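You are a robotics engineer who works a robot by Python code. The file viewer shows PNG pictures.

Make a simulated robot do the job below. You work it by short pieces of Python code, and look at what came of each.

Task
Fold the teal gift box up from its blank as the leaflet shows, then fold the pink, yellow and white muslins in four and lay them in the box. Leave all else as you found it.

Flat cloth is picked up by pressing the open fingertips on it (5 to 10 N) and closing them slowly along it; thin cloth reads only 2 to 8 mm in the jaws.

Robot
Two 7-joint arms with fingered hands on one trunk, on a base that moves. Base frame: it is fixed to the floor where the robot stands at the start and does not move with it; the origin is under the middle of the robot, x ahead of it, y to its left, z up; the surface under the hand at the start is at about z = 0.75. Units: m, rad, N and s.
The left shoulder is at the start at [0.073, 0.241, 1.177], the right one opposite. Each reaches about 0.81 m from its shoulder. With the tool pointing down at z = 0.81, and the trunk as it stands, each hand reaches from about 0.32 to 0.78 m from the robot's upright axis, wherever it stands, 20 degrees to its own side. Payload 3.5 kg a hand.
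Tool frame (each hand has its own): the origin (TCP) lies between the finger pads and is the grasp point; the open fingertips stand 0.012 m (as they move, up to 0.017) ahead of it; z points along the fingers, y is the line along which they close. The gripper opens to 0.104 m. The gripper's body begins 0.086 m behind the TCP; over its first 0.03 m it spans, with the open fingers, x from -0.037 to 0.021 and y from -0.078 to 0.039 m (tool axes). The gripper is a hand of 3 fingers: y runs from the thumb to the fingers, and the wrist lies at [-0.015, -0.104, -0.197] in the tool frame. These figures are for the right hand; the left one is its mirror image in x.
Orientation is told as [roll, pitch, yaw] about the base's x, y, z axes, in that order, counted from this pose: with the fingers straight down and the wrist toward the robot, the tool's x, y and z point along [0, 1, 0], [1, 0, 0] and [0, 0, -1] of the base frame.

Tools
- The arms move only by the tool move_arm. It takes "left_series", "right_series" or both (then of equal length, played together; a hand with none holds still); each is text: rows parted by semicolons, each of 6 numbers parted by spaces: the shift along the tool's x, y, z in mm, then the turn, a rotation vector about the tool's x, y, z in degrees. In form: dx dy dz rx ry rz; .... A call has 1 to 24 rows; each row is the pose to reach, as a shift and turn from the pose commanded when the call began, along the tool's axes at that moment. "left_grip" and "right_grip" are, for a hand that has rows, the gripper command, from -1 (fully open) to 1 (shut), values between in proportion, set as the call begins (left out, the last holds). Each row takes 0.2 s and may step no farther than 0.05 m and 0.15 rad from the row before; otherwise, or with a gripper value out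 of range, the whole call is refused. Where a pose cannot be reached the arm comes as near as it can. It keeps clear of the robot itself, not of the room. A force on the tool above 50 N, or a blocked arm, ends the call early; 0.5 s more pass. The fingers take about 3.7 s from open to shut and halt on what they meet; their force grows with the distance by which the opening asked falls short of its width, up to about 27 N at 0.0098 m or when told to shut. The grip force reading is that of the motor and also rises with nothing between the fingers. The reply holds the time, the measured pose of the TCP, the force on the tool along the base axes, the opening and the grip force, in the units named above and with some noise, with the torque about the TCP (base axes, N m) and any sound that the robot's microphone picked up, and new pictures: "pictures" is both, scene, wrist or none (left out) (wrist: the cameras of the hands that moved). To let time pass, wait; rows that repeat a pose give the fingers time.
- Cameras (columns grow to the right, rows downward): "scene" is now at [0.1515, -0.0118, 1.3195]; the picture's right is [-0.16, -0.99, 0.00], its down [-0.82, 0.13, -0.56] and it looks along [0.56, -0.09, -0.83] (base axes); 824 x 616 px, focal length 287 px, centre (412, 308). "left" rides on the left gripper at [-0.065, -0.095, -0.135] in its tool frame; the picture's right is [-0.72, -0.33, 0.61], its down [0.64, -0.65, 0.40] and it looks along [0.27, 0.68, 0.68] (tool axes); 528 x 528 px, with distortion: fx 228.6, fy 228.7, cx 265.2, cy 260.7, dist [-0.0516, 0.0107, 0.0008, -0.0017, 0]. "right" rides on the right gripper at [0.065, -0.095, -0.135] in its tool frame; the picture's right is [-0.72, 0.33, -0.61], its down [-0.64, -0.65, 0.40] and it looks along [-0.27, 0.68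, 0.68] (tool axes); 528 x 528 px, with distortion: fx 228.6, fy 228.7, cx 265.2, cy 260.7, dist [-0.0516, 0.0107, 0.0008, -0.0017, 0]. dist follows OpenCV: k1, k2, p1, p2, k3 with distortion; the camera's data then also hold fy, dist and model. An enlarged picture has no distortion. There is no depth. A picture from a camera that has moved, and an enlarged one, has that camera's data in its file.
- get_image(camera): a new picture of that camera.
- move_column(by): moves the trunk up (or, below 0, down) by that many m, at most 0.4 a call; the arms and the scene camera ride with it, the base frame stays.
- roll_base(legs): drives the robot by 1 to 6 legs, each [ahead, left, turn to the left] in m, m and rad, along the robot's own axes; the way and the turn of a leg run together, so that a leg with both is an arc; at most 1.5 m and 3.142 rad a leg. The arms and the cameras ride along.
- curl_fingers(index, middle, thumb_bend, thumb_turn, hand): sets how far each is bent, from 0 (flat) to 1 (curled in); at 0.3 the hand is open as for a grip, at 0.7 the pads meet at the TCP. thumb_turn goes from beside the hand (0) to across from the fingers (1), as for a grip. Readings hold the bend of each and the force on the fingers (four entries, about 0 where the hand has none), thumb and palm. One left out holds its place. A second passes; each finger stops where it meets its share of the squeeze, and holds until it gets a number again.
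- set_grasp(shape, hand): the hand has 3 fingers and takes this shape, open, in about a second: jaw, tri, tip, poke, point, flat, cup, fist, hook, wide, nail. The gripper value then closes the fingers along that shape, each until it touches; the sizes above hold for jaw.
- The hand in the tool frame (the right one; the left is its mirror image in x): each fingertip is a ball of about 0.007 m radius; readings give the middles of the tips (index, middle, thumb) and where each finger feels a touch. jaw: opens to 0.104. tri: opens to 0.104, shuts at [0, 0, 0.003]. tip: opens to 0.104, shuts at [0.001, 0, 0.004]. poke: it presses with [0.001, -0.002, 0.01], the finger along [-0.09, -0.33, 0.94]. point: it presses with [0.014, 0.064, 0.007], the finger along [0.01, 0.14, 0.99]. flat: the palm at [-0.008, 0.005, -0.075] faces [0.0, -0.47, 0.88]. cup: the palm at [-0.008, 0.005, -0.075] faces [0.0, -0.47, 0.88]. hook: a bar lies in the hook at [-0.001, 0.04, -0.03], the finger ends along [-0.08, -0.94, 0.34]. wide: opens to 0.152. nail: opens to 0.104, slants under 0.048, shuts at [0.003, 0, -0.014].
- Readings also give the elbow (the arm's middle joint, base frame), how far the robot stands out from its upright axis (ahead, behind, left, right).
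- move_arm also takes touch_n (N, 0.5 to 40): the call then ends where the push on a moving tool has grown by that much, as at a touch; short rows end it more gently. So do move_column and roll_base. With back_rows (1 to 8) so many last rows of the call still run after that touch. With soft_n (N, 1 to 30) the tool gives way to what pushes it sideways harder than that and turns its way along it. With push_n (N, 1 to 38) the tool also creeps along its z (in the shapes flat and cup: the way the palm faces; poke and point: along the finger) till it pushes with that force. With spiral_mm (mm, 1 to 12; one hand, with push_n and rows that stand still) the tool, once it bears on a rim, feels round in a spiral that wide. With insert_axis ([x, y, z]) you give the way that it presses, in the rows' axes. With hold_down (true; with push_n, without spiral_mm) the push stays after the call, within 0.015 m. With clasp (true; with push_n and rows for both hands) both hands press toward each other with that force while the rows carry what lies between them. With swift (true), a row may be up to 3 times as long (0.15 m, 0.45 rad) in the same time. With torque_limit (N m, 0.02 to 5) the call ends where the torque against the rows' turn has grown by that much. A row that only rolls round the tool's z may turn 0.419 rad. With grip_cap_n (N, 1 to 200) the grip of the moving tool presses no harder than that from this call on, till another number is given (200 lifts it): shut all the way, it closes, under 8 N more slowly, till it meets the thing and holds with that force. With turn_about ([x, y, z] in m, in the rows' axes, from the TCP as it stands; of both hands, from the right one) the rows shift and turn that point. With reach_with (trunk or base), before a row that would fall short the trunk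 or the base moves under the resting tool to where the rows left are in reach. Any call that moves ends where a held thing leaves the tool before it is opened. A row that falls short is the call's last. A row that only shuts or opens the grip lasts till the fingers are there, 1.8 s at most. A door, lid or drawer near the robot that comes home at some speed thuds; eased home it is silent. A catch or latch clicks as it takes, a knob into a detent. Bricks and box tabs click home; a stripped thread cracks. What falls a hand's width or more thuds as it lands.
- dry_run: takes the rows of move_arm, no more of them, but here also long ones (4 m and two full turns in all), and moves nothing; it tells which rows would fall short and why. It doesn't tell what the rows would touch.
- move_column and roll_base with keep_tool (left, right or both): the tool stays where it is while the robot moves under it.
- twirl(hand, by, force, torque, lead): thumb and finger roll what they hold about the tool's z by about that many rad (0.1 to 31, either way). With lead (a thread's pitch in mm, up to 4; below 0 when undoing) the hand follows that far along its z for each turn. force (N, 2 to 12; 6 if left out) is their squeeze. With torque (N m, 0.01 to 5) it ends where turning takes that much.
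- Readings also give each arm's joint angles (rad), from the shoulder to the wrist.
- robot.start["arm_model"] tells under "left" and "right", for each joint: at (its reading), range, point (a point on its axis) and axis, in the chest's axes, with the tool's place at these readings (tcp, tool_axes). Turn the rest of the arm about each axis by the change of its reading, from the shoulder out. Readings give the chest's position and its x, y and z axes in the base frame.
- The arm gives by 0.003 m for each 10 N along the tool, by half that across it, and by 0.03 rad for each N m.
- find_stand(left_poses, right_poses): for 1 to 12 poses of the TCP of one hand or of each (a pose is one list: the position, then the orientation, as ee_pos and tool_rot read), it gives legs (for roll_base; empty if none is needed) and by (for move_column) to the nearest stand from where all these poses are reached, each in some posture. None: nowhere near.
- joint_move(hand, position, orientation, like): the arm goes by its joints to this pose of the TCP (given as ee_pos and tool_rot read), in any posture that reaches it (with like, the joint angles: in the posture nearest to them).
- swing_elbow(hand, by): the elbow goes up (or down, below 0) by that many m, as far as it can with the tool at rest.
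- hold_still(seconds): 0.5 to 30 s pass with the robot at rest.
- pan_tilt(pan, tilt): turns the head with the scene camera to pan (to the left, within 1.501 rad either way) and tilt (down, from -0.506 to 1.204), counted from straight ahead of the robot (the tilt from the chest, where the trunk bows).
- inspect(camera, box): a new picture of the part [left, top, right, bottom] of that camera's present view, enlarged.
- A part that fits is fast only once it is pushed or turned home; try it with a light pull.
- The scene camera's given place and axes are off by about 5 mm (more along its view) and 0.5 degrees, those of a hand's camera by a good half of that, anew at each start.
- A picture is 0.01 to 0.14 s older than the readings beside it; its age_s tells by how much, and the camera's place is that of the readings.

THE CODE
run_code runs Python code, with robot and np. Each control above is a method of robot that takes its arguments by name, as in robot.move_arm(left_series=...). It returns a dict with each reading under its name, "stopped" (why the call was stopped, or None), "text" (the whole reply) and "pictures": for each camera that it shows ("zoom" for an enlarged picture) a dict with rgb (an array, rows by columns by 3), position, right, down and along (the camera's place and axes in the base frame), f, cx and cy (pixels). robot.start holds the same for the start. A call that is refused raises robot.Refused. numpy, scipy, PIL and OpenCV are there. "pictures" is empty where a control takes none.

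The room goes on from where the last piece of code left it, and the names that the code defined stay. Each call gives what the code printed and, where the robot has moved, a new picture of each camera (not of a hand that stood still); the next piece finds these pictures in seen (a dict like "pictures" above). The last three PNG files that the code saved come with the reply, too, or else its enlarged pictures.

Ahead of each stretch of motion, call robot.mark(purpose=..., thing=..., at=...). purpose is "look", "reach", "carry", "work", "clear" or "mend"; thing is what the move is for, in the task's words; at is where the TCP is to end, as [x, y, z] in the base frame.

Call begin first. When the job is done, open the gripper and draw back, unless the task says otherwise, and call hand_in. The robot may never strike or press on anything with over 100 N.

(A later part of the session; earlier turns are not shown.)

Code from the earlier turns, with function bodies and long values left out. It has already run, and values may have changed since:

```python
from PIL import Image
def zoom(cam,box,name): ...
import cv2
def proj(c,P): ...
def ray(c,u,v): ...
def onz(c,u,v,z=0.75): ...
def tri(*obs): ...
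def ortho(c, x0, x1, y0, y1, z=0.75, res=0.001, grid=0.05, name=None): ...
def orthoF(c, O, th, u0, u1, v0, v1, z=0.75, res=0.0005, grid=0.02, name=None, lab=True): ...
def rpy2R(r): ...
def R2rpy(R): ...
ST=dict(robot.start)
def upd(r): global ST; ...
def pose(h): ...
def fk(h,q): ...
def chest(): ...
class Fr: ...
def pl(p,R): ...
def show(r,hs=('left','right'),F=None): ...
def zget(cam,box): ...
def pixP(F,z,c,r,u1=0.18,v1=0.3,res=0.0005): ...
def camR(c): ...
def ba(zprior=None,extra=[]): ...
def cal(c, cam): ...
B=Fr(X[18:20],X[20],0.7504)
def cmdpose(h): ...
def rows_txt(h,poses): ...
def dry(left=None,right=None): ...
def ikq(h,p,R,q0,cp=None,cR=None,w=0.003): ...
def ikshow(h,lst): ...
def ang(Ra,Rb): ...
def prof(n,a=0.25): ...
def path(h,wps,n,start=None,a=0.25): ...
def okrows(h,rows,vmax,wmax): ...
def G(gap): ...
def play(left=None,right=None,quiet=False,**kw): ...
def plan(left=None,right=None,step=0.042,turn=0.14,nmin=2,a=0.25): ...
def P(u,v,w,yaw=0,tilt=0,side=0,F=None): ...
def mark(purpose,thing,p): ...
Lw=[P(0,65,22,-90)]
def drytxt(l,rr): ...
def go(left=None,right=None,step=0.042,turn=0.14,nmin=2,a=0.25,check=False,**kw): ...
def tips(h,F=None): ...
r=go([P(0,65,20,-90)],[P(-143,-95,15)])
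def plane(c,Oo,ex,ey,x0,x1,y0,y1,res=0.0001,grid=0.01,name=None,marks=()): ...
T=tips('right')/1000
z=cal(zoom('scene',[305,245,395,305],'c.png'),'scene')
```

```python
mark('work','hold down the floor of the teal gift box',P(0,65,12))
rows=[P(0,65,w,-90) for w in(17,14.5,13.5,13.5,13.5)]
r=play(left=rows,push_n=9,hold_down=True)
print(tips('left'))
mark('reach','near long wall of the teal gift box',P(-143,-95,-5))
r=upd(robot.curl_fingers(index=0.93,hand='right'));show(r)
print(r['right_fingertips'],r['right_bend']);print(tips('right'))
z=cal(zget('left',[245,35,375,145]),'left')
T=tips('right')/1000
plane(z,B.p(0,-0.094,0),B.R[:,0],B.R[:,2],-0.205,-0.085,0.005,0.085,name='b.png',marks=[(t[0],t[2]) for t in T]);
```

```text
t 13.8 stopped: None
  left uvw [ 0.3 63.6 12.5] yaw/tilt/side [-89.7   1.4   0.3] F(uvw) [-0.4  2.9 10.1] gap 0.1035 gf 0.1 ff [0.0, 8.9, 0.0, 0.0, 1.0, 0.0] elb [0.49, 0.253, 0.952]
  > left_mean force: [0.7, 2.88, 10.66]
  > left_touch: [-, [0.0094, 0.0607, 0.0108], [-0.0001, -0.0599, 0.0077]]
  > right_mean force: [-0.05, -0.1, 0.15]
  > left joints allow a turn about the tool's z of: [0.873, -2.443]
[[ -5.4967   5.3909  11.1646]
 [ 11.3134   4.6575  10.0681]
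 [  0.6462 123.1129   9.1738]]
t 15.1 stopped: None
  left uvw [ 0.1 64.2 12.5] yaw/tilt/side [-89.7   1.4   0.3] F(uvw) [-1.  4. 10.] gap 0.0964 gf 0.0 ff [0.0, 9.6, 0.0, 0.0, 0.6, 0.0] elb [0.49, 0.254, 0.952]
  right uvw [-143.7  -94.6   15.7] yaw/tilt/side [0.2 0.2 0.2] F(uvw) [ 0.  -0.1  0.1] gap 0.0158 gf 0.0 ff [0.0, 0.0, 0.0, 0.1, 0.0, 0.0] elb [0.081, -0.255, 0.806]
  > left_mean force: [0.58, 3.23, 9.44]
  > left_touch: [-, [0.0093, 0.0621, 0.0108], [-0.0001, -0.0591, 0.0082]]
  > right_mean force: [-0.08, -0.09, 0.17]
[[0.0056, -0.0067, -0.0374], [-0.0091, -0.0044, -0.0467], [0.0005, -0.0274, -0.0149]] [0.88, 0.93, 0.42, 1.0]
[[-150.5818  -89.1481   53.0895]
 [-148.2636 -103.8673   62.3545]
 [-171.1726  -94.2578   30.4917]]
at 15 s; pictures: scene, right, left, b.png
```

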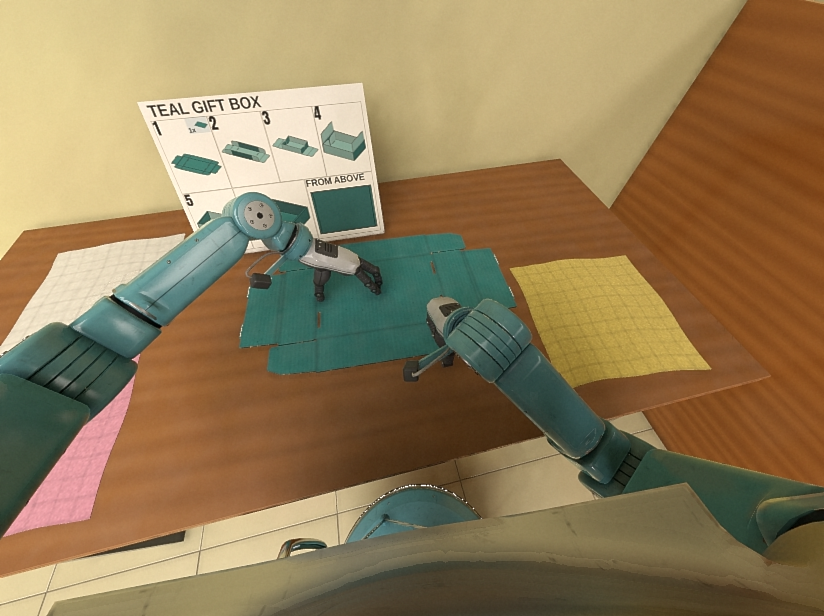

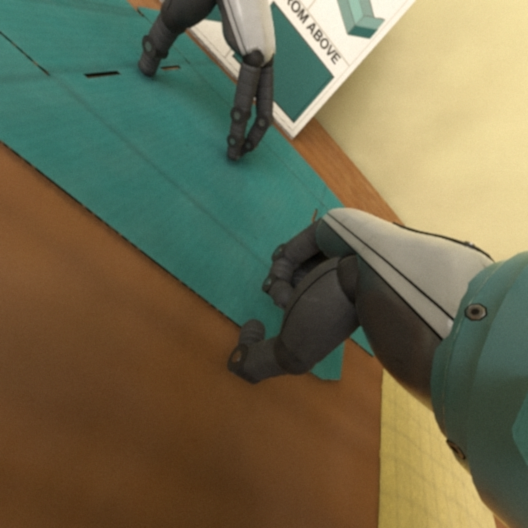

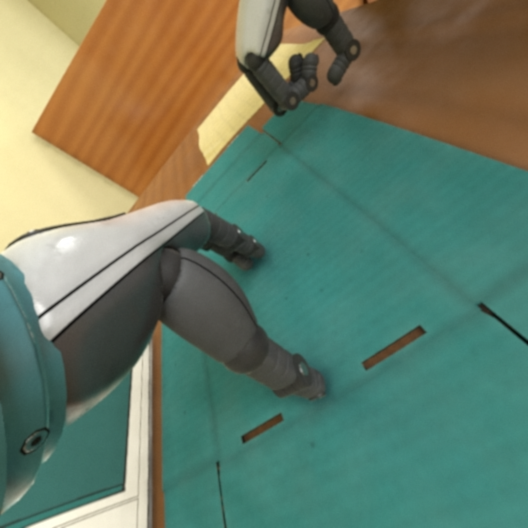

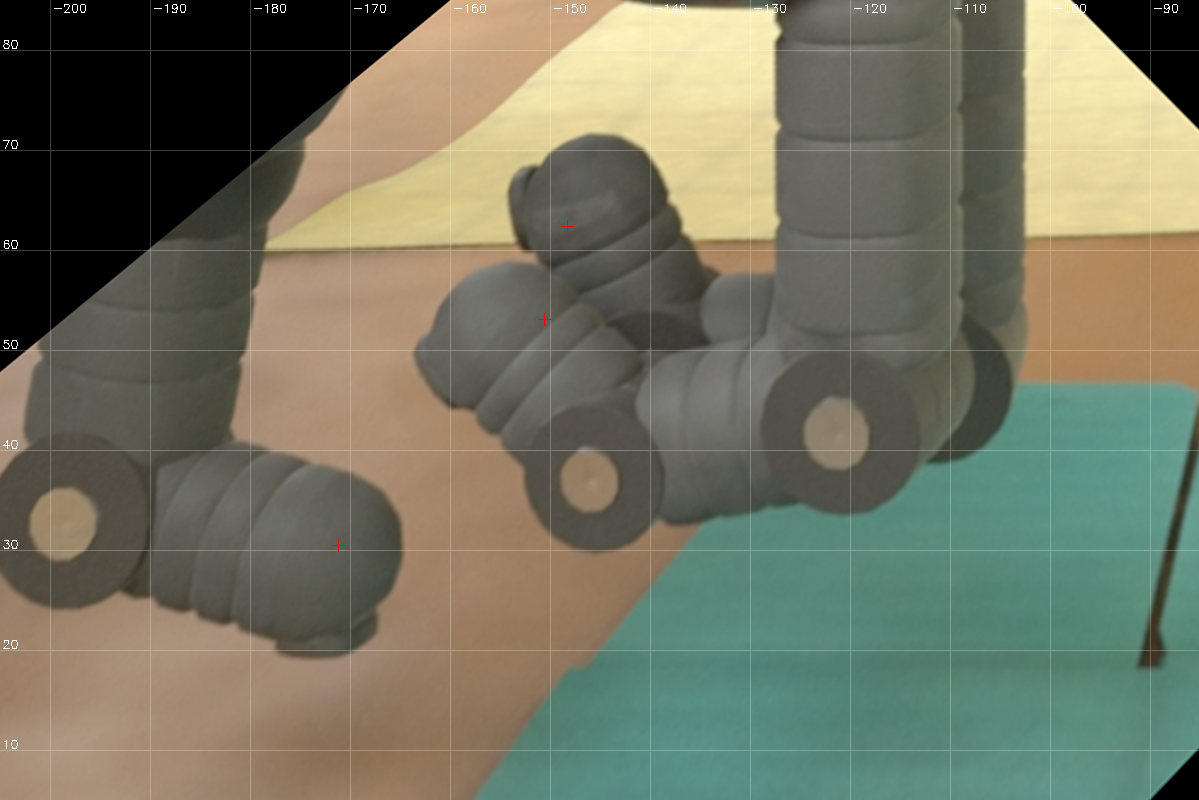

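```python
def PT(t,u,v,w,yaw=0,tilt=0,side=0,F=None):
    p,R=P(u,v,w,yaw,tilt,side,F);return (p-R@np.array(t),R)
TH=np.array(ST['right_fingertips'][2])
rows=[PT(TH,-170,-95,w,0,t) for w,t in((25,-1),(19,-2),(14,-3),(12,-3),(11,-3),(10,-3),(9,-3),(8,-3),(7,-3))]
r=play(right=rows,touch_n=3)
print(tips('right'),r['right_fingertips'],B.inv(r['right_elbow']))
def sideview(cam,Ptgt,axis,half=(0.03,0.02),name='b.png',marks=(),res=None,F=None):
    F=F or B
    c=robot.get_image(camera=cam)['pictures'][cam]
    Pw=F.p(*Ptgt);ex=F.R[:,axis];ey=F.R[:,2]
    cs=proj(cal(c,cam),np.array([Pw+a*half[0]*ex+b*half[1]*ey for a in(-1,1) for b in(-1,1)]))
    H,W=c['rgb'].shape[:2]
    box=[max(0,int(cs[:,0].min())-2),max(0,int(cs[:,1].min())-2),min(W,int(cs[:,0].max())+3),min(H,int(cs[:,1].max())+3)]
    z=cal(zget(cam,box),cam)
    o=np.array(Ptgt,float);o[axis]=0;o[2]=0
    plane(z,F.p(*o),ex,ey,Ptgt[axis]-half[0],Ptgt[axis]+half[0],Ptgt[2]-half[1],Ptgt[2]+half[1],res=res or half[0]/450,name=name,marks=marks)
    return z
T=tips('right')/1000
sideview('left',(-0.16,-0.095,0.012),0,(0.04,0.025),marks=[(T[2][0],T[2][2])]);
```

```text
t 19.6 stopped: None
  right uvw [-144.   -94.6   -8.5] yaw/tilt/side [ 0.1 -2.7  0.3] F(uvw) [ 0.4 -0.1  0.4] gap 0.0183 gf 0.1 ff [0.0, 0.0, 0.0, 0.0, 0.2, 0.1] elb [0.074, -0.253, 0.805]
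  > left_touch: [-, [0.0095, 0.0623, 0.0107], [-0.0034, -0.0598, 0.009]]
  > right joints allow a turn about the tool's z of: [0.698, -4.363]
[[-156.2994  -89.978    37.2507]
 [-146.2141 -103.9682   38.3091]
 [-170.6975  -94.2522    7.6732]] [[0.0049, -0.0144, -0.0451], [-0.0091, -0.0044, -0.0467], [0.0005, -0.0274, -0.0149]] [-0.4053 -0.2884  0.0546]
at 20 s; pictures: scene, right, b.png
```

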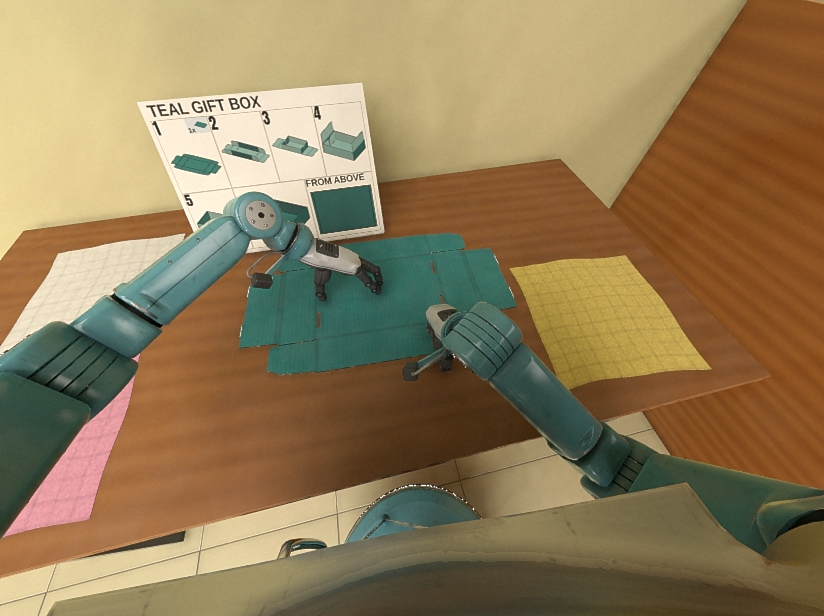

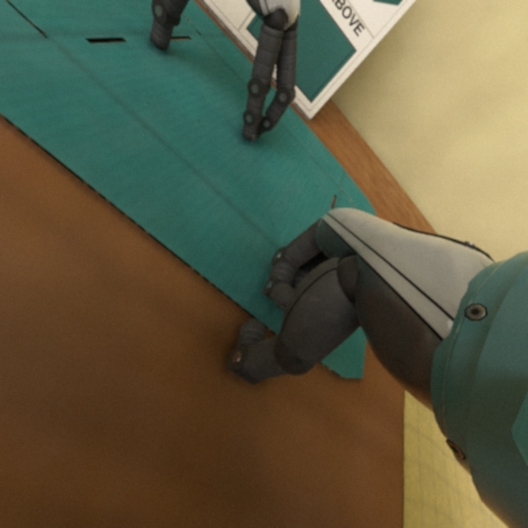

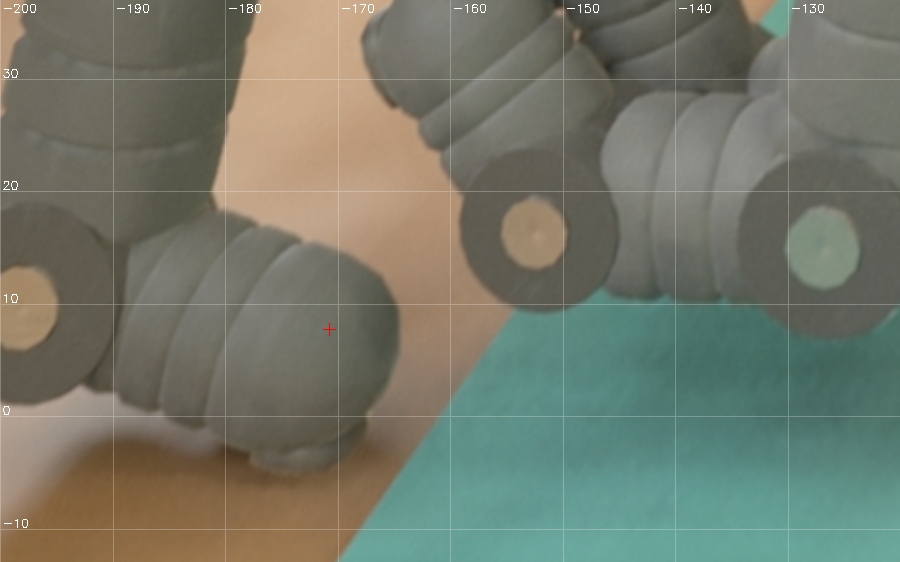

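```python
mark('work','near long wall of the teal gift box',PT(TH,-161,-95,7))
rows=[PT(TH,u,-95,7,0,-3) for u in(-170,-168.5,-167,-165.5,-164,-162.5,-161.5,-161.5)]
r=play(right=rows,push_n=2.5)
print(tips('right'),r['right_fingertips']);show(r,['left'])
T=tips('right')/1000
sideview('left',(-0.16,-0.095,0.012),0,(0.04,0.025),marks=[(T[2][0],T[2][2])]);
zoom('right',[190,270,290,390],'a.png');
```

```text
t 22.1 stopped: None
  right uvw [-136.6  -94.6   -8.6] yaw/tilt/side [ 0.1 -2.8  0.3] F(uvw) [-3.2 -0.8  3.4] gap 0.0186 gf 2.6 ff [0.0, 0.0, 0.0, 0.0, 4.6, 0.0] elb [0.08, -0.2531, 0.806]
  > left_touch: [-, [0.0087, 0.0616, 0.0116], [-0.0037, -0.0612, 0.0095]]
  > right_touch: [-, -, [-0.0017, -0.0224, -0.0086]]
  > right joints allow a turn about the tool's z of: [0.698, -4.363]
[[-148.7615  -89.961    37.1751]
 [-138.674  -103.9512   38.2134]
 [-164.1891  -93.54      8.2782]] [[0.0049, -0.0144, -0.0451], [-0.0091, -0.0044, -0.0467], [0.0012, -0.0284, -0.0155]]
t 22.1 stopped: None
  left uvw [ 0.4 63.  12.8] yaw/tilt/side [-89.7   1.2   0.4] F(uvw) [0.6 1.2 9.2] gap 0.0936 gf 0.1 ff [0.0, 7.4, 0.0, 0.0, 2.4, 0.1] elb [0.49, 0.253, 0.953]
  > left_touch: [-, [0.0087, 0.0616, 0.0116], [-0.0037, -0.0612, 0.0095]]
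  > right_touch: [-, -, [-0.0017, -0.0224, -0.0086]]
  > right joints allow a turn about the tool's z of: [0.698, -4.363]
at 23 s; pictures: scene, right, b.png, a.png
```

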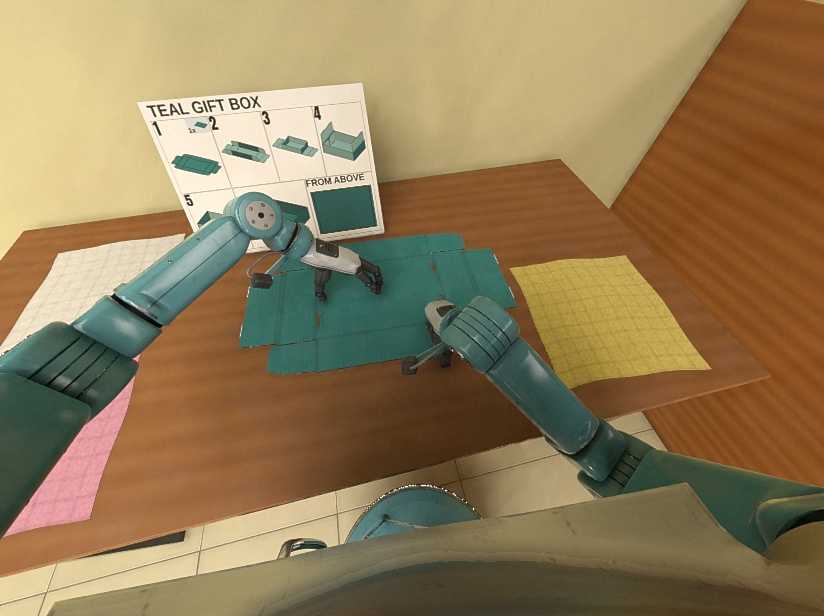

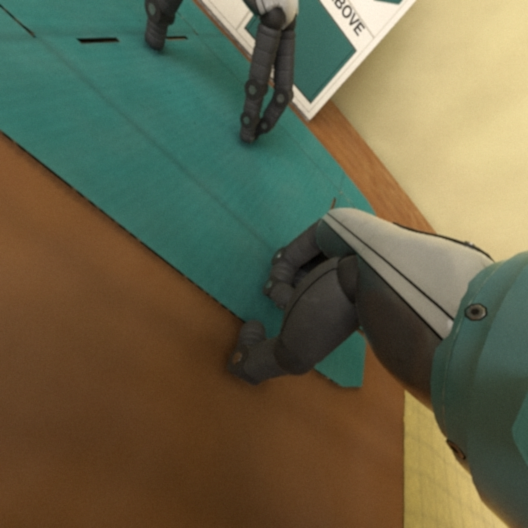

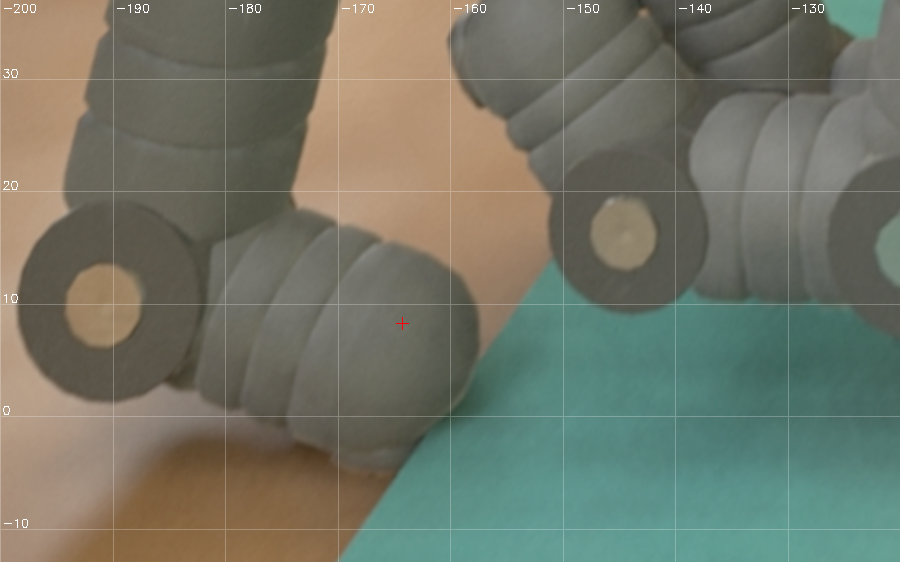

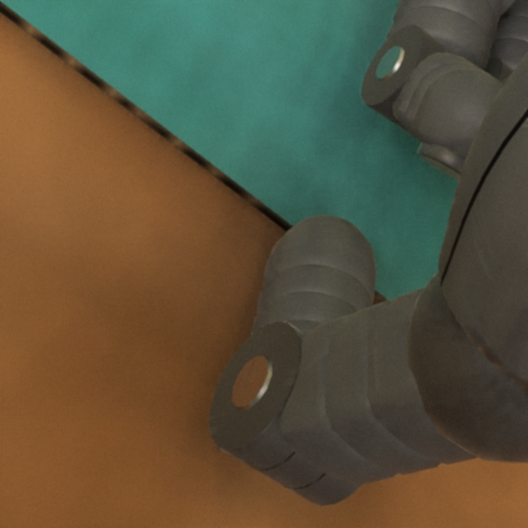

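```python
def rel(h,d,F=None):
    F=F or B
    p,R=cmdpose(h);return (p+F.R@np.array(d)/1000,R)
rows=[rel('right',(d,0,0)) for d in(1,2,3,3)]
r=play(right=rows,push_n=2.5)
print(tips('right'),r['right_fingertips']);show(r,['left'])
T=tips('right')/1000
sideview('left',(-0.16,-0.095,0.012),0,(0.04,0.025),marks=[(T[2][0],T[2][2])]);
zoom('right',[190,270,290,390],'a.png');
```

```text
t 26.0 stopped: None
  right uvw [-134.2  -94.6   -8.1] yaw/tilt/side [ 0.2 -2.9  0.3] F(uvw) [-5.5 -1.   3.9] gap 0.0195 gf 3.3 ff [0.0, 0.1, 0.1, 0.0, 7.0, 0.0] elb [0.082, -0.253, 0.806]
  > left_touch: [-, [0.0085, 0.0624, 0.0108], [-0.0044, -0.0602, 0.0093]]
  > right_touch: [-, -, [-0.0012, -0.0233, -0.0094]]
  > right joints allow a turn about the tool's z of: [0.698, -4.363]
[[-146.3022  -89.9864   37.6993]
 [-136.1847 -103.9564   38.7176]
 [-161.7804  -93.5964    8.8334]] [[0.0049, -0.0144, -0.0451], [-0.0091, -0.0044, -0.0467], [0.0012, -0.0284, -0.0155]]
t 26.0 stopped: None
  left uvw [ 0.6 63.1 12.5] yaw/tilt/side [-89.5   0.9   0.3] F(uvw) [1.2 0.4 7.4] gap 0.093 gf 0.0 ff [0.1, 5.9, 0.0, 0.0, 2.3, 0.0] elb [0.49, 0.252, 0.953]
  > left_touch: [-, [0.0085, 0.0624, 0.0108], [-0.0044, -0.0602, 0.0093]]
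  > right_touch: [-, -, [-0.0012, -0.0233, -0.0094]]
  > right joints allow a turn about the tool's z of: [0.698, -4.363]
at 27 s; pictures: scene, b.png, a.png
```

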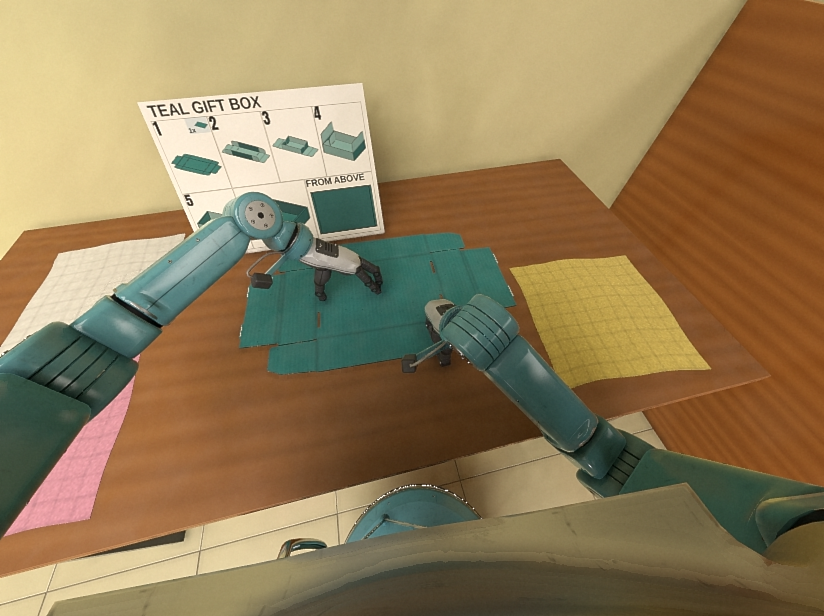

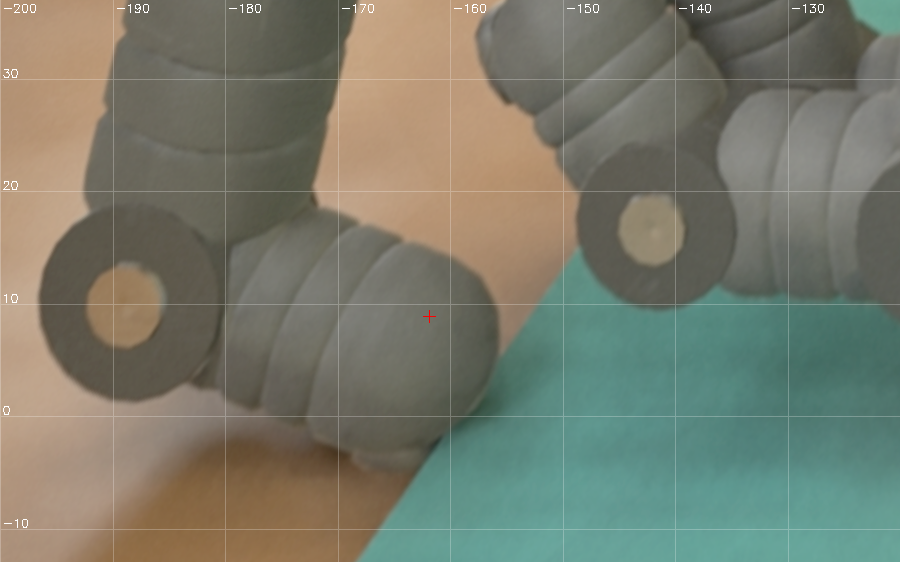

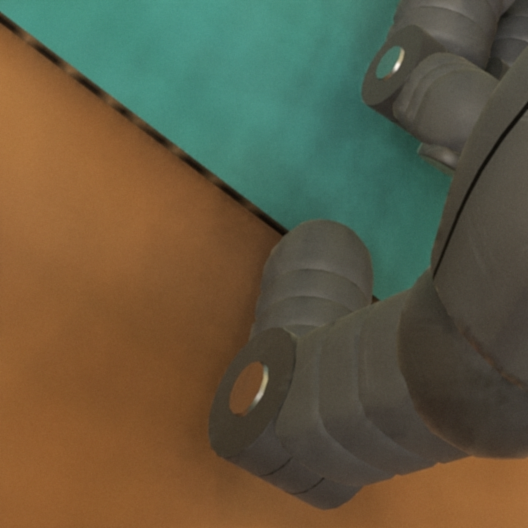

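```python
rows=[rel('right',(0.2,0,1.5))]+[rel('right',(68*(1-np.cos(np.radians(a)))+0.4,0,1.5+68*np.sin(np.radians(a)))) for a in(1.5,3.5,6,9,12,14)]
r=play(right=rows)
print(tips('right'),r['right_fingertips']);show(r,['left'])
T=tips('right')/1000
sideview('left',(-0.15,-0.095,0.02),0,(0.045,0.03),marks=[(T[2][0],T[2][2])]);
zoom('right',[190,270,290,390],'a.png');
```

```text
t 30.8 stopped: None
  right uvw [-130.3  -94.9    9. ] yaw/tilt/side [ 0.1 -2.7  0.3] F(uvw) [-0.1  0.3 -0.4] gap 0.0186 gf 0.0 ff [0.1, 0.0, 0.0, 0.1, 0.1, 0.0] elb [0.096, -0.261, 0.81]
  > left_touch: [-, [0.0093, 0.0621, 0.0123], [-0.0043, -0.0605, 0.009]]
  > right joints allow a turn about the tool's z of: [0.524, -4.363]
[[-142.5931  -90.213    54.7507]
 [-132.5077 -104.2031   55.8091]
 [-157.7584  -93.792    25.9135]] [[0.0049, -0.0144, -0.0451], [-0.0091, -0.0044, -0.0467], [0.0012, -0.0282, -0.0156]]
t 30.8 stopped: None
  left uvw [ 1.1 63.2 12.9] yaw/tilt/side [-89.6   1.2   0.4] F(uvw) [0.6 0.7 9.9] gap 0.0939 gf 0.0 ff [0.0, 7.5, 0.0, 0.0, 3.1, 0.1] elb [0.49, 0.253, 0.952]
  > left_touch: [-, [0.0093, 0.0621, 0.0123], [-0.0043, -0.0605, 0.009]]
  > right joints allow a turn about the tool's z of: [0.524, -4.363]
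at 32 s; pictures: scene, right, b.png, a.png
```

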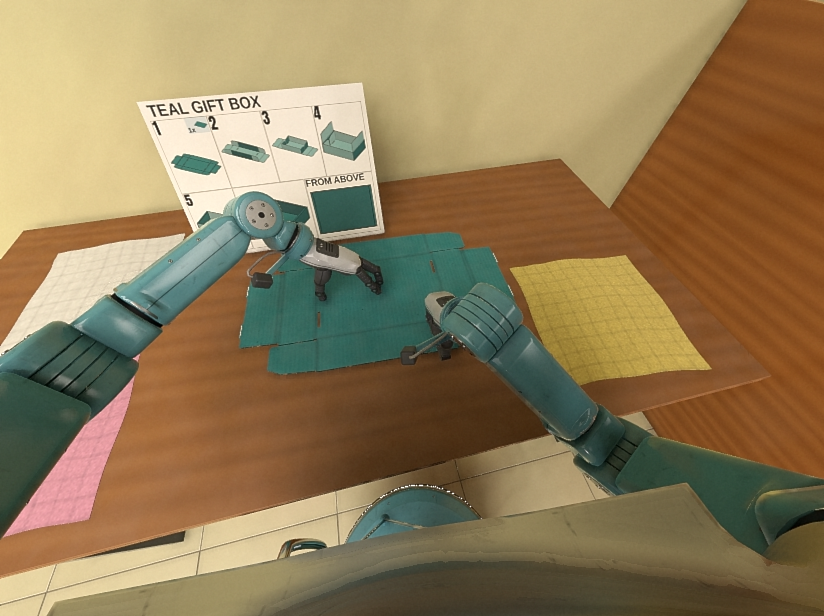

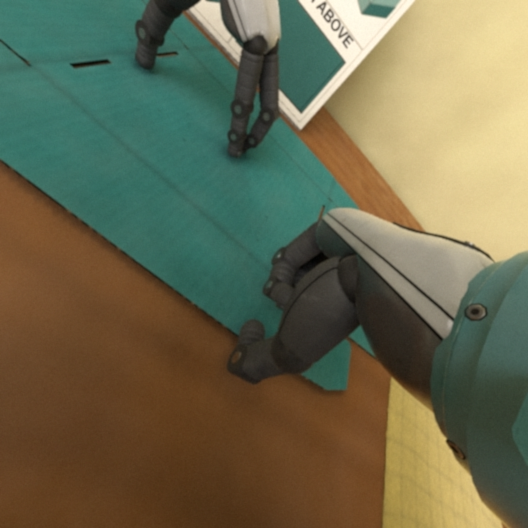

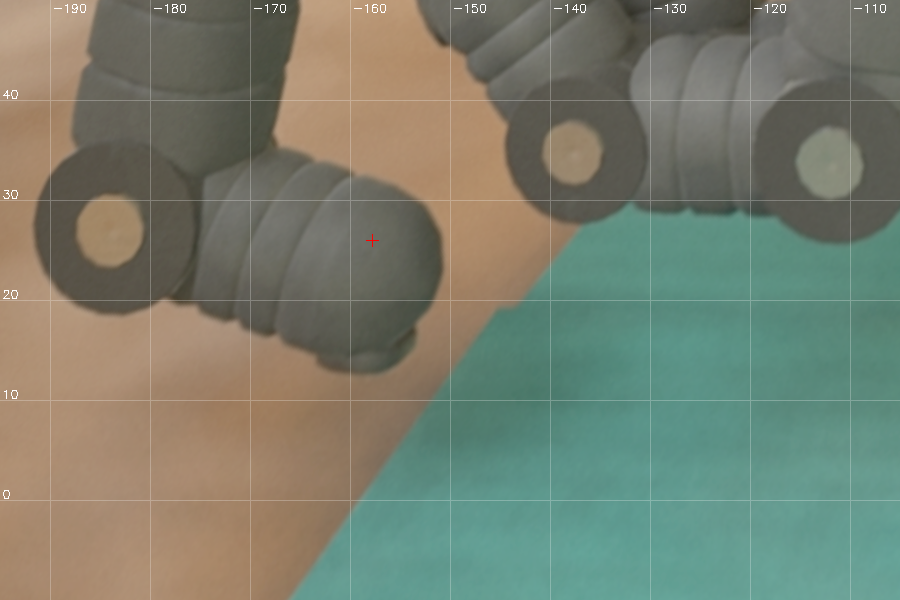

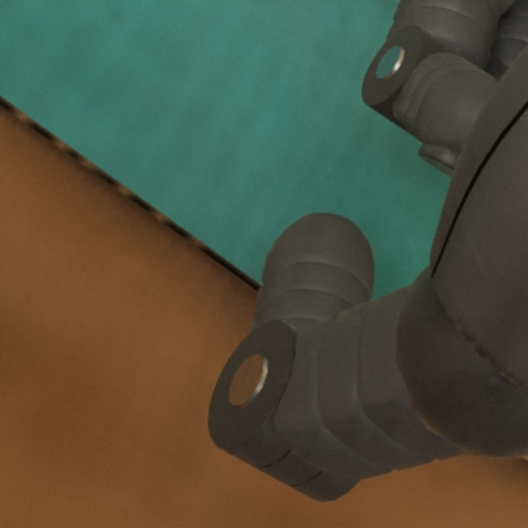

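```python
r=robot.get_image(camera='scene');print(r.keys())
acc=[]
for i in range(4):
    r=upd(robot.hold_still(seconds=0.5));print(r['left_touch'],r['left_fingertips'],r['left_finger forces'],r['right_fingertips'][2],r['left_ee_pos'])
z=cal(zget('scene',[265,340,345,385]),'scene');Image.fromarray(z['rgb']).save('a.png')
z=cal(zget('scene',[330,345,400,380]),'scene')
plane(z,B.p(-0.159,0,0),-B.R[:,1],B.R[:,2],-0.06,-0.02,-0.01,0.012,res=0.00005,grid=0.002,name='b.png');
z=cal(zget('right',[130,240,210,320]),'right')
plane(z,B.p(-0.158,0,0),-B.R[:,1],B.R[:,2],0.035,0.075,-0.01,0.012,res=0.00005,grid=0.002,name='c.png');
```

```text
dict_keys(['stopped', 'text', 'taken', 'pictures'])
[None, [0.0086, 0.0621, 0.0108], [-0.0042, -0.0609, 0.0086]] [[-0.0061, 0.0581, 0.0027], [0.011, 0.0588, 0.0039], [-0.0009, -0.0553, 0.001]] [0.1, 7.2, 0.1, 0.0, 2.9, 0.0] [0.0012, -0.0282, -0.0156] [0.583, -0.0813, 0.763]
[None, [0.009, 0.0612, 0.0115], [-0.0027, -0.0594, 0.0086]] [[-0.0061, 0.0581, 0.0027], [0.011, 0.0588, 0.0039], [-0.0009, -0.0553, 0.001]] [0.1, 10.0, 0.0, 0.0, 0.5, 0.0] [0.0012, -0.0282, -0.0156] [0.5831, -0.0813, 0.7633]
[None, [0.0084, 0.0615, 0.0125], [-0.0044, -0.0607, 0.0091]] [[-0.0061, 0.0581, 0.0027], [0.011, 0.0588, 0.0039], [-0.0009, -0.0553, 0.001]] [0.0, 7.5, 0.0, 0.1, 2.8, 0.0] [0.0012, -0.0282, -0.0156] [0.5829, -0.0814, 0.7631]
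[None, [0.0089, 0.0618, 0.0109], [-0.0049, -0.0606, 0.0086]] [[-0.0061, 0.0581, 0.0027], [0.011, 0.0588, 0.0039], [-0.0009, -0.0553, 0.001]] [0.0, 7.7, 0.0, 0.0, 2.5, 0.1] [0.0012, -0.0282, -0.0156] [0.5829, -0.0814, 0.7631]
at 37 s; pictures: scene, a.png, b.png, c.png
```

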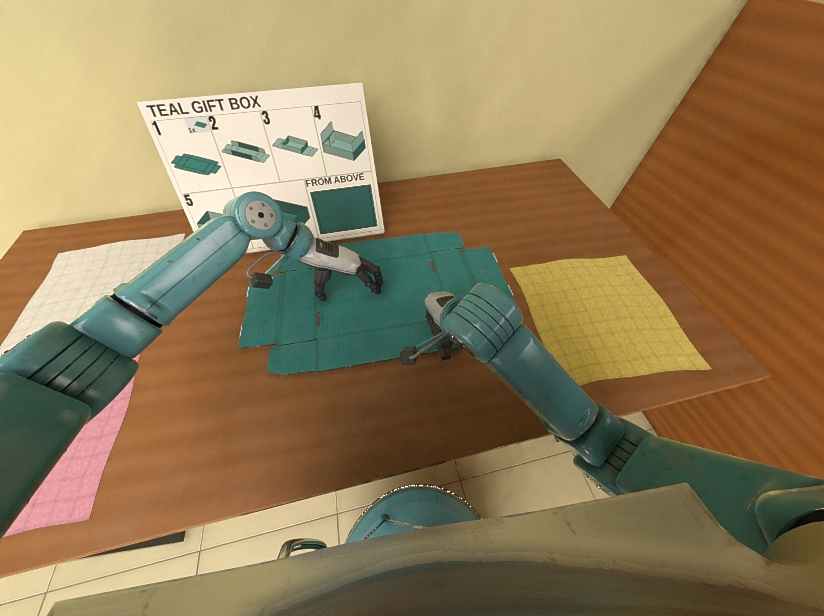

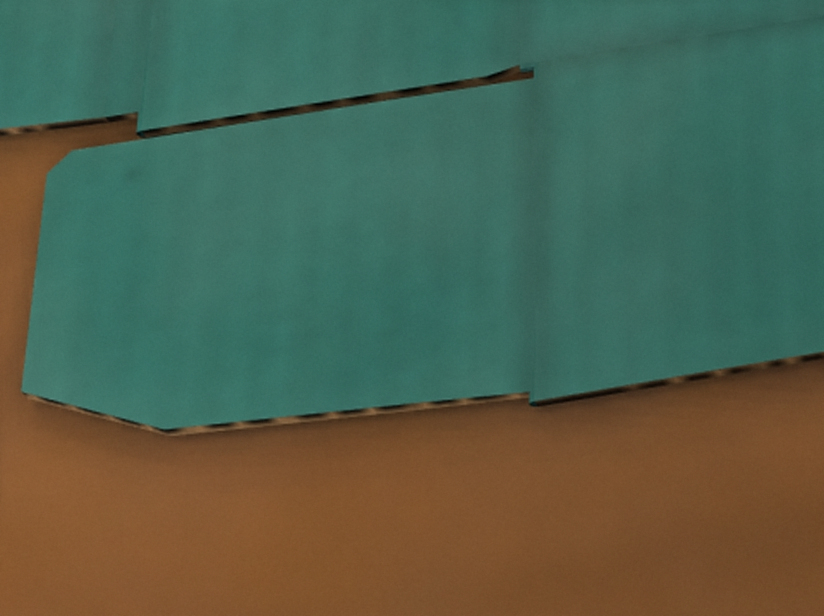

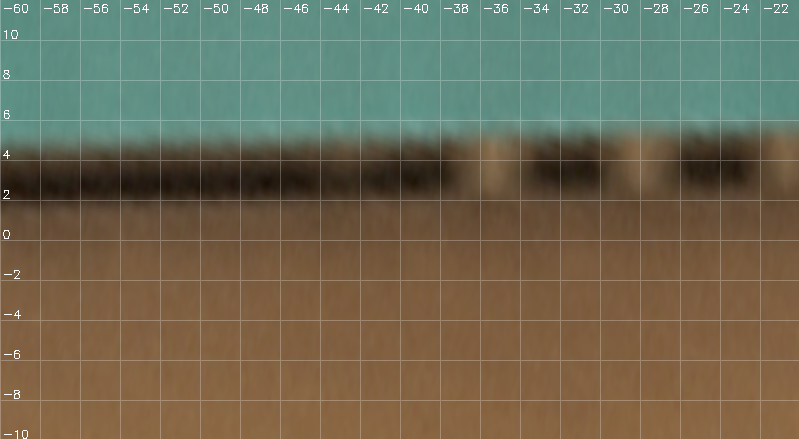

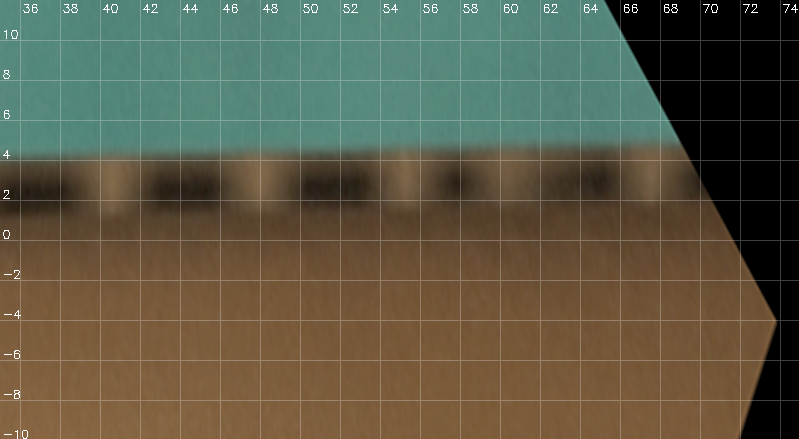

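```python
IDX={'right':np.array([0.014,0.063,0.0]),'left':np.array([-0.014,0.063,0.0])}
def ikposes(h,poses,q=None):
    q=np.array(ST[h+'_joint angles']) if q is None else q
    for p,R in poses:
        q,e,er,pts=ikq(h,p,R,q)
        print(h,np.round(B.inv(p)*1000),'err %.4f %.3f'%(e,er),np.round(q,2),'elb',np.round(B.inv(pts[3]),3),'ext %.3f'%np.linalg.norm(pts[5]-pts[1]))
t=IDX['right']
seq=[PT(t,-170,-45,40,80),PT(t,-166,-45,7,80),PT(t,-100,-45,60,80),PT(t,-55,-45,50,80),PT(t,0,-60,90,50),PT(t,168,-60,7,25),PT(t,100,-60,60,25),PT(t,55,-60,50,25)]
ikposes('right',seq)
dry(right=seq)
```

```text
right [-167. -109.   40.] err 0.0001 0.001 [ 0.54  0.41 -0.39  2.18  1.04 -1.7  -0.55] elb [-0.363 -0.351  0.086] ext 0.321
right [-163. -109.    7.] err 0.0000 0.000 [ 0.48  0.42 -0.41  2.11  1.   -1.61 -0.63] elb [-0.377 -0.351  0.081] ext 0.337
right [ -97. -109.   60.] err 0.0000 0.000 [ 0.75  0.35 -0.4   1.91  1.07 -1.72 -0.62] elb [-0.307 -0.333  0.109] ext 0.382
right [ -52. -109.   50.] err 0.0000 0.000 [ 0.85  0.3  -0.42  1.69  1.06 -1.67 -0.74] elb [-0.283 -0.321  0.123] ext 0.428
right [ -30. -117.   90.] err 0.0000 0.000 [ 0.83  0.25 -0.35  1.87  0.75 -1.69 -0.25] elb [-0.284 -0.308  0.118] ext 0.392
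right [117. -99.   7.] err 0.0001 0.000 [ 1.05  0.05 -0.44  1.09  0.41 -1.19 -0.08] elb [-0.234 -0.244  0.158] ext 0.526
right [ 49. -99.  60.] err 0.0000 0.000 [ 0.91  0.12 -0.43  1.59  0.39 -1.5   0.06] elb [-0.262 -0.266  0.128] ext 0.448
right [  4. -99.  50.] err 0.0000 0.000 [ 0.78  0.16 -0.45  1.79  0.36 -1.56  0.11] elb [-0.293 -0.276  0.104] ext 0.407
every row is in reach
right fingertips at the last pose, as now bent (base frame): [[0.512, -0.229, 0.844], [0.523, -0.242, 0.846], [0.498, -0.234, 0.814]]
at 39 s; pictures: scene
```

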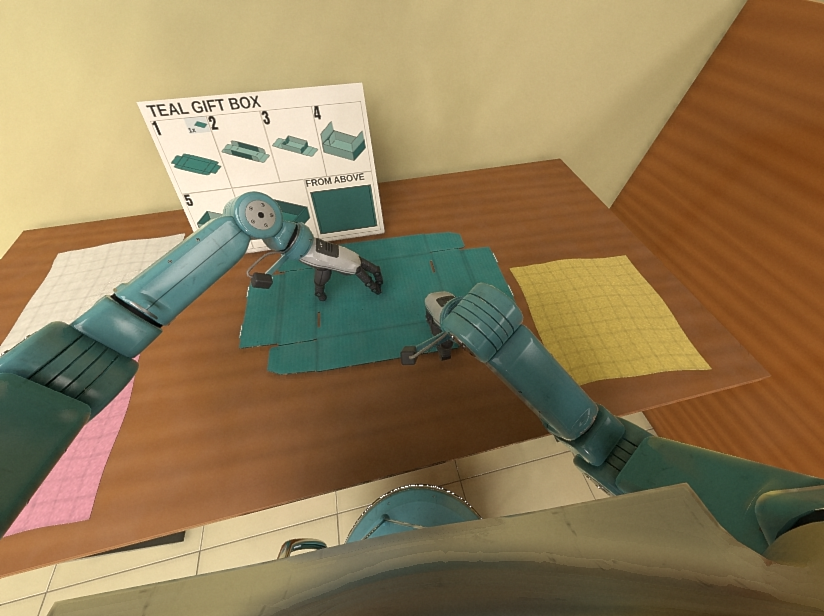

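```python
mark('mend','near long wall of the teal gift box',PT(t,-168,-45,8,85))
r=go(right=[PT(t,-168,-45,32,85)])
r=upd(robot.set_grasp(shape='point',hand='right'));show(r,['right'])
print(r['right_fingertips'],tips('right'),B.inv(r['right_elbow']))
r=play(left=[cmdpose('left')]*3,push_n=18,hold_down=True)
T=tips('right')/1000
sideview('left',(-0.15,-0.045,0.04),0,(0.05,0.04),marks=[(T[0][0],T[0][2])]);
```

```text
t 43.0 stopped: None
  right uvw [-158.1 -109.3   31.3] yaw/tilt/side [84.9 -0.2 -0.4] F(uvw) [ 0.4  0.2 -0.3] gap 0.0186 gf 0.1 ff [0.0, 0.0, 0.1, 0.0, 0.0, 0.1] elb [0.096, -0.377, 0.873]
  > left_touch: [-, [0.0084, 0.0615, 0.0114], [-0.0038, -0.0614, 0.0093]]
  > right joints allow a turn about the tool's z of: [1.92, -3.142]
t 44.7 stopped: None
  right uvw [-158.1 -109.1   31.3] yaw/tilt/side [84.8 -0.2 -0.3] F(uvw) [0.3 0.  0. ] gap 0.0 gf 0.1 ff [0.1, 0.0, 0.0, 0.1, 0.0, 0.1] elb [0.096, -0.377, 0.873]
  > left_touch: [-, [0.0086, 0.062, 0.0106], [-0.0034, -0.0607, 0.0088]]
[[0.0135, 0.0644, 0.0], [-0.0091, -0.0077, -0.0524], [0.0179, 0.0333, -0.0276]] [[-165.7453  -43.7723   30.9749]
 [-149.9626 -117.3792   83.7752]
 [-173.0515  -74.2282   58.6767]] [-0.338  -0.3949  0.1226]
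t 45.6 stopped: None
  left uvw [ 1.  62.7 12.4] yaw/tilt/side [-89.6   1.2   0.5] F(uvw) [ 0.   2.3 18. ] gap 0.0921 gf 0.0 ff [0.1, 11.2, 0.0, 0.1, 7.6, 0.1] elb [0.49, 0.252, 0.952]
  > left_mean force: [0.13, 1.04, 14.48]
  > left_touch: [-, [0.008, 0.0617, 0.0112], [-0.0045, -0.0633, 0.0076]]
  > right_mean force: [0.35, -0.01, -0.15]
  > left joints allow a turn about the tool's z of: [0.873, -2.443]
at 46 s; pictures: scene, right, b.png
```

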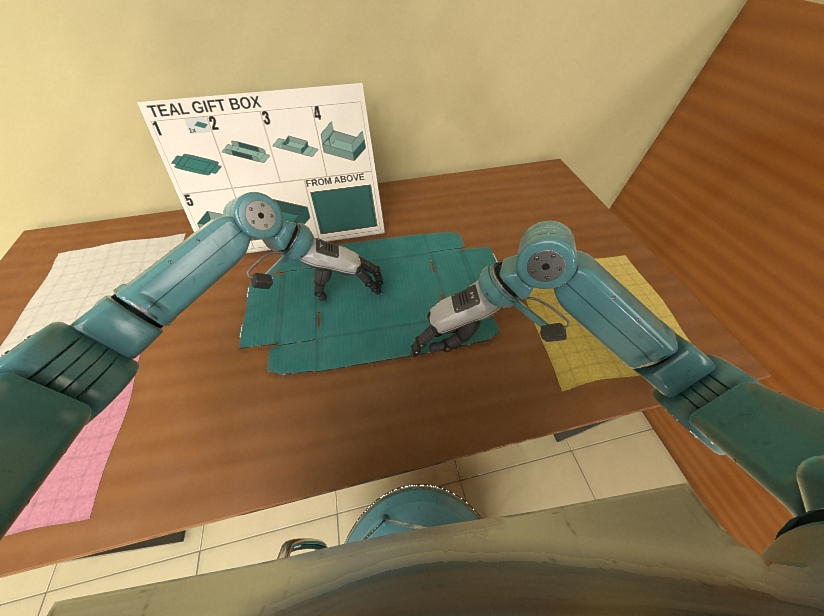

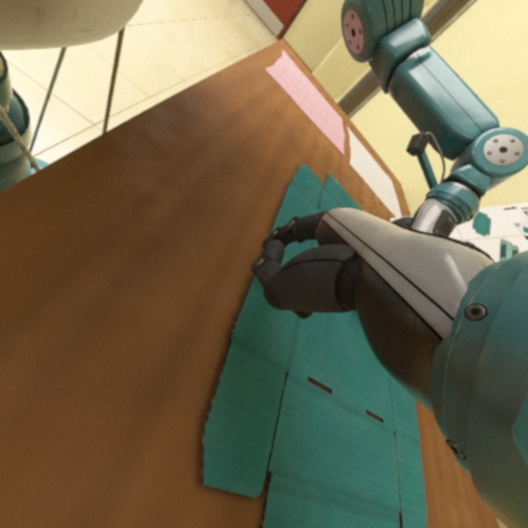

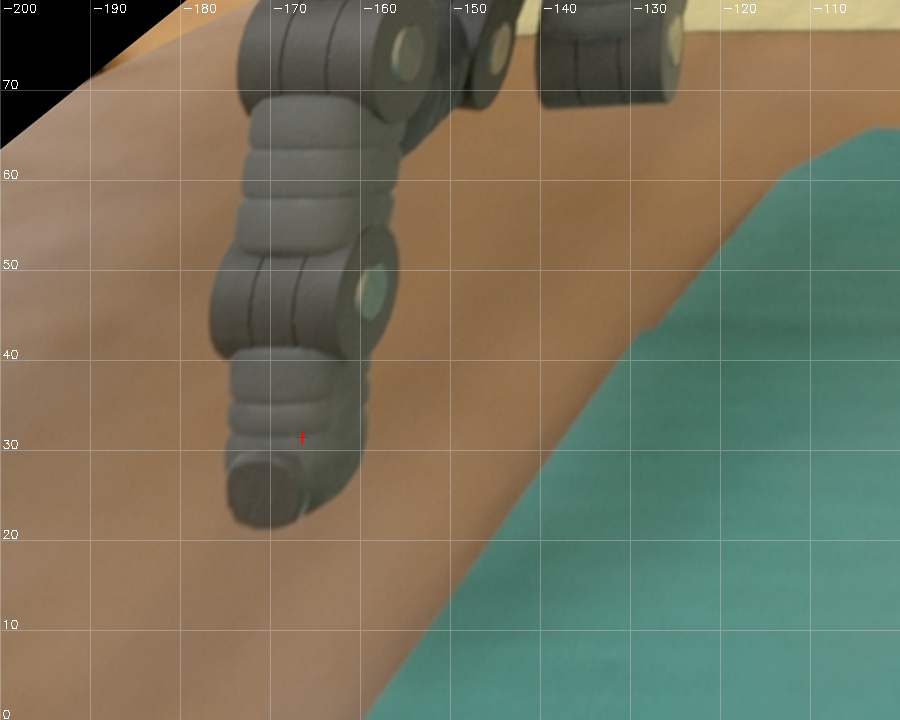

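```python
t=IDX['right']=np.array([0.0135,0.0644,0.0]);IDX['left']=np.array([-0.0135,0.0644,0.0])
rows=[PT(t,-167,-44,w,85) for w in(26,20,15,11,9,8,7,6,5,4)]
r=play(right=rows,touch_n=3)
def touchpts(h,F=None):
    F=F or B
    p,R=pose(h);return [None if x is None else np.round(F.inv(p+R@np.array(x))*1000,1) for x in ST.get(h+'_touch',[]) or []]
print(tips('right')[0],r['right_fingertips'][0],touchpts('right'))
```

```text
t 51.0 stopped: stopped in row 10 (right hand): the force on the tool changed by as much as was asked; the commanded pose now lies on the row's line, as far along as the tool got
  right uvw [-158.  -109.6    5.1] yaw/tilt/side [84.8  0.2 -0.4] F(uvw) [ 0.  -0.3  2. ] gap 0.0 gf 0.1 ff [1.5, 0.1, 0.1, 0.0, 0.0, 0.0] elb [0.085, -0.373, 0.867]
  > left_touch: [-, [0.0082, 0.0613, 0.0112], [-0.0054, -0.0614, 0.0076]]
  > right_touch: [[0.0139, 0.062, 0.0047], -, -]
  > right joints allow a turn about the tool's z of: [2.094, -3.142]
  > stopped in row 10 (right hand): the force on the tool changed by as much as was asked; the commanded pose now lies on the row's line, as far along as the tool got
[-166.39    -45.8118    5.1897] [0.0141, 0.0628, 0.0] [array([-166.2,  -46.6,    0.5]), None, None]
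at 51 s; pictures: scene, right
```

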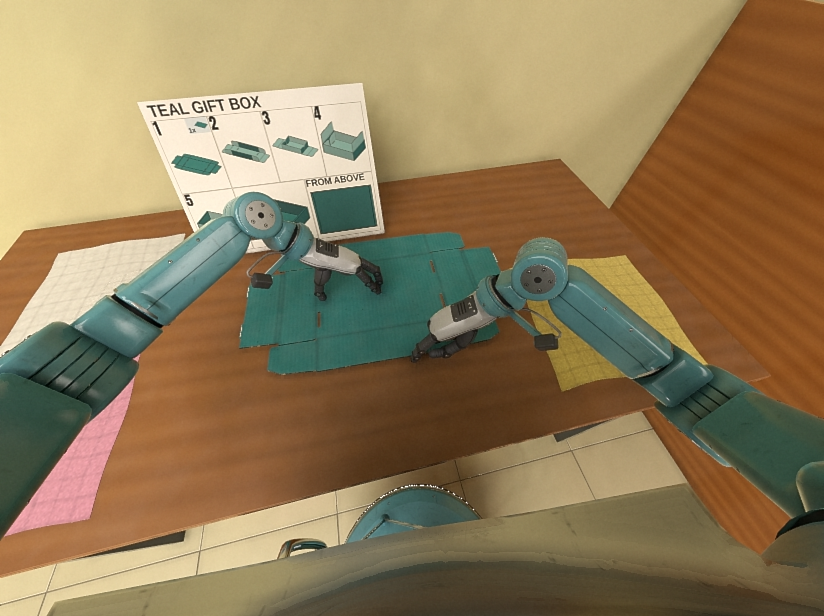

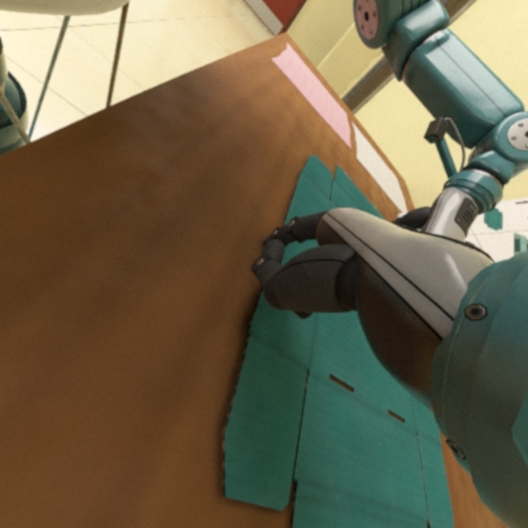

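```python
mark('work','near long wall of the teal gift box',PT(t,-150,-45,25,85))
rows=[rel('right',(d,0,0.2)) for d in(1.5,3,4,5,6,7,8,9,10,11)]
r=play(right=rows,touch_n=6)
print(tips('right')[0],r['right_fingertips'][0],touchpts('right'));show(r,['left'])
T=tips('right')/1000
sideview('left',(-0.15,-0.045,0.015),0,(0.035,0.025),marks=[(T[0][0],T[0][2])]);
```

```text
t 53.9 stopped: stopped in row 10 (right hand): the force on the tool changed by as much as was asked; the commanded pose now lies on the row's line, as far along as the tool got
  right uvw [-151.5 -108.8    5.6] yaw/tilt/side [86.1  0.3 -0.2] F(uvw) [-4.2  0.5  1.1] gap 0.0961 gf 0.0 ff [4.0, 0.0, 0.0, 0.1, 0.0, 0.0] elb [0.093, -0.373, 0.868]
  > left_touch: [-, [0.0078, 0.0623, 0.0123], [-0.0049, -0.0617, 0.0079]]
  > right_touch: [[0.0102, 0.0653, 0.0042], -, -]
  > right joints allow a turn about the tool's z of: [2.094, -3.142]
  > stopped in row 10 (right hand): the force on the tool changed by as much as was asked; the commanded pose now lies on the row's line, as far along as the tool got
[-161.317   -45.2042    5.8717] [0.0141, 0.0628, 0.0] [array([-157.2,  -43. ,    1.7]), None, None]
t 53.9 stopped: stopped in row 10 (right hand): the force on the tool changed by as much as was asked; the commanded pose now lies on the row's line, as far along as the tool got
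  left uvw [ 1.1 62.7 12.7] yaw/tilt/side [-89.9   1.4   0.6] F(uvw) [ 0.7  2.3 17.3] gap 0.093 gf 0.0 ff [0.1, 12.0, 0.0, 0.1, 6.3, 0.1] elb [0.49, 0.252, 0.952]
  > left_touch: [-, [0.0078, 0.0623, 0.0123], [-0.0049, -0.0617, 0.0079]]
  > right_touch: [[0.0102, 0.0653, 0.0042], -, -]
  > right joints allow a turn about the tool's z of: [2.094, -3.142]
  > stopped in row 10 (right hand): the force on the tool changed by as much as was asked; the commanded pose now lies on the row's line, as far along as the tool got
at 54 s; pictures: scene, right, b.png
```

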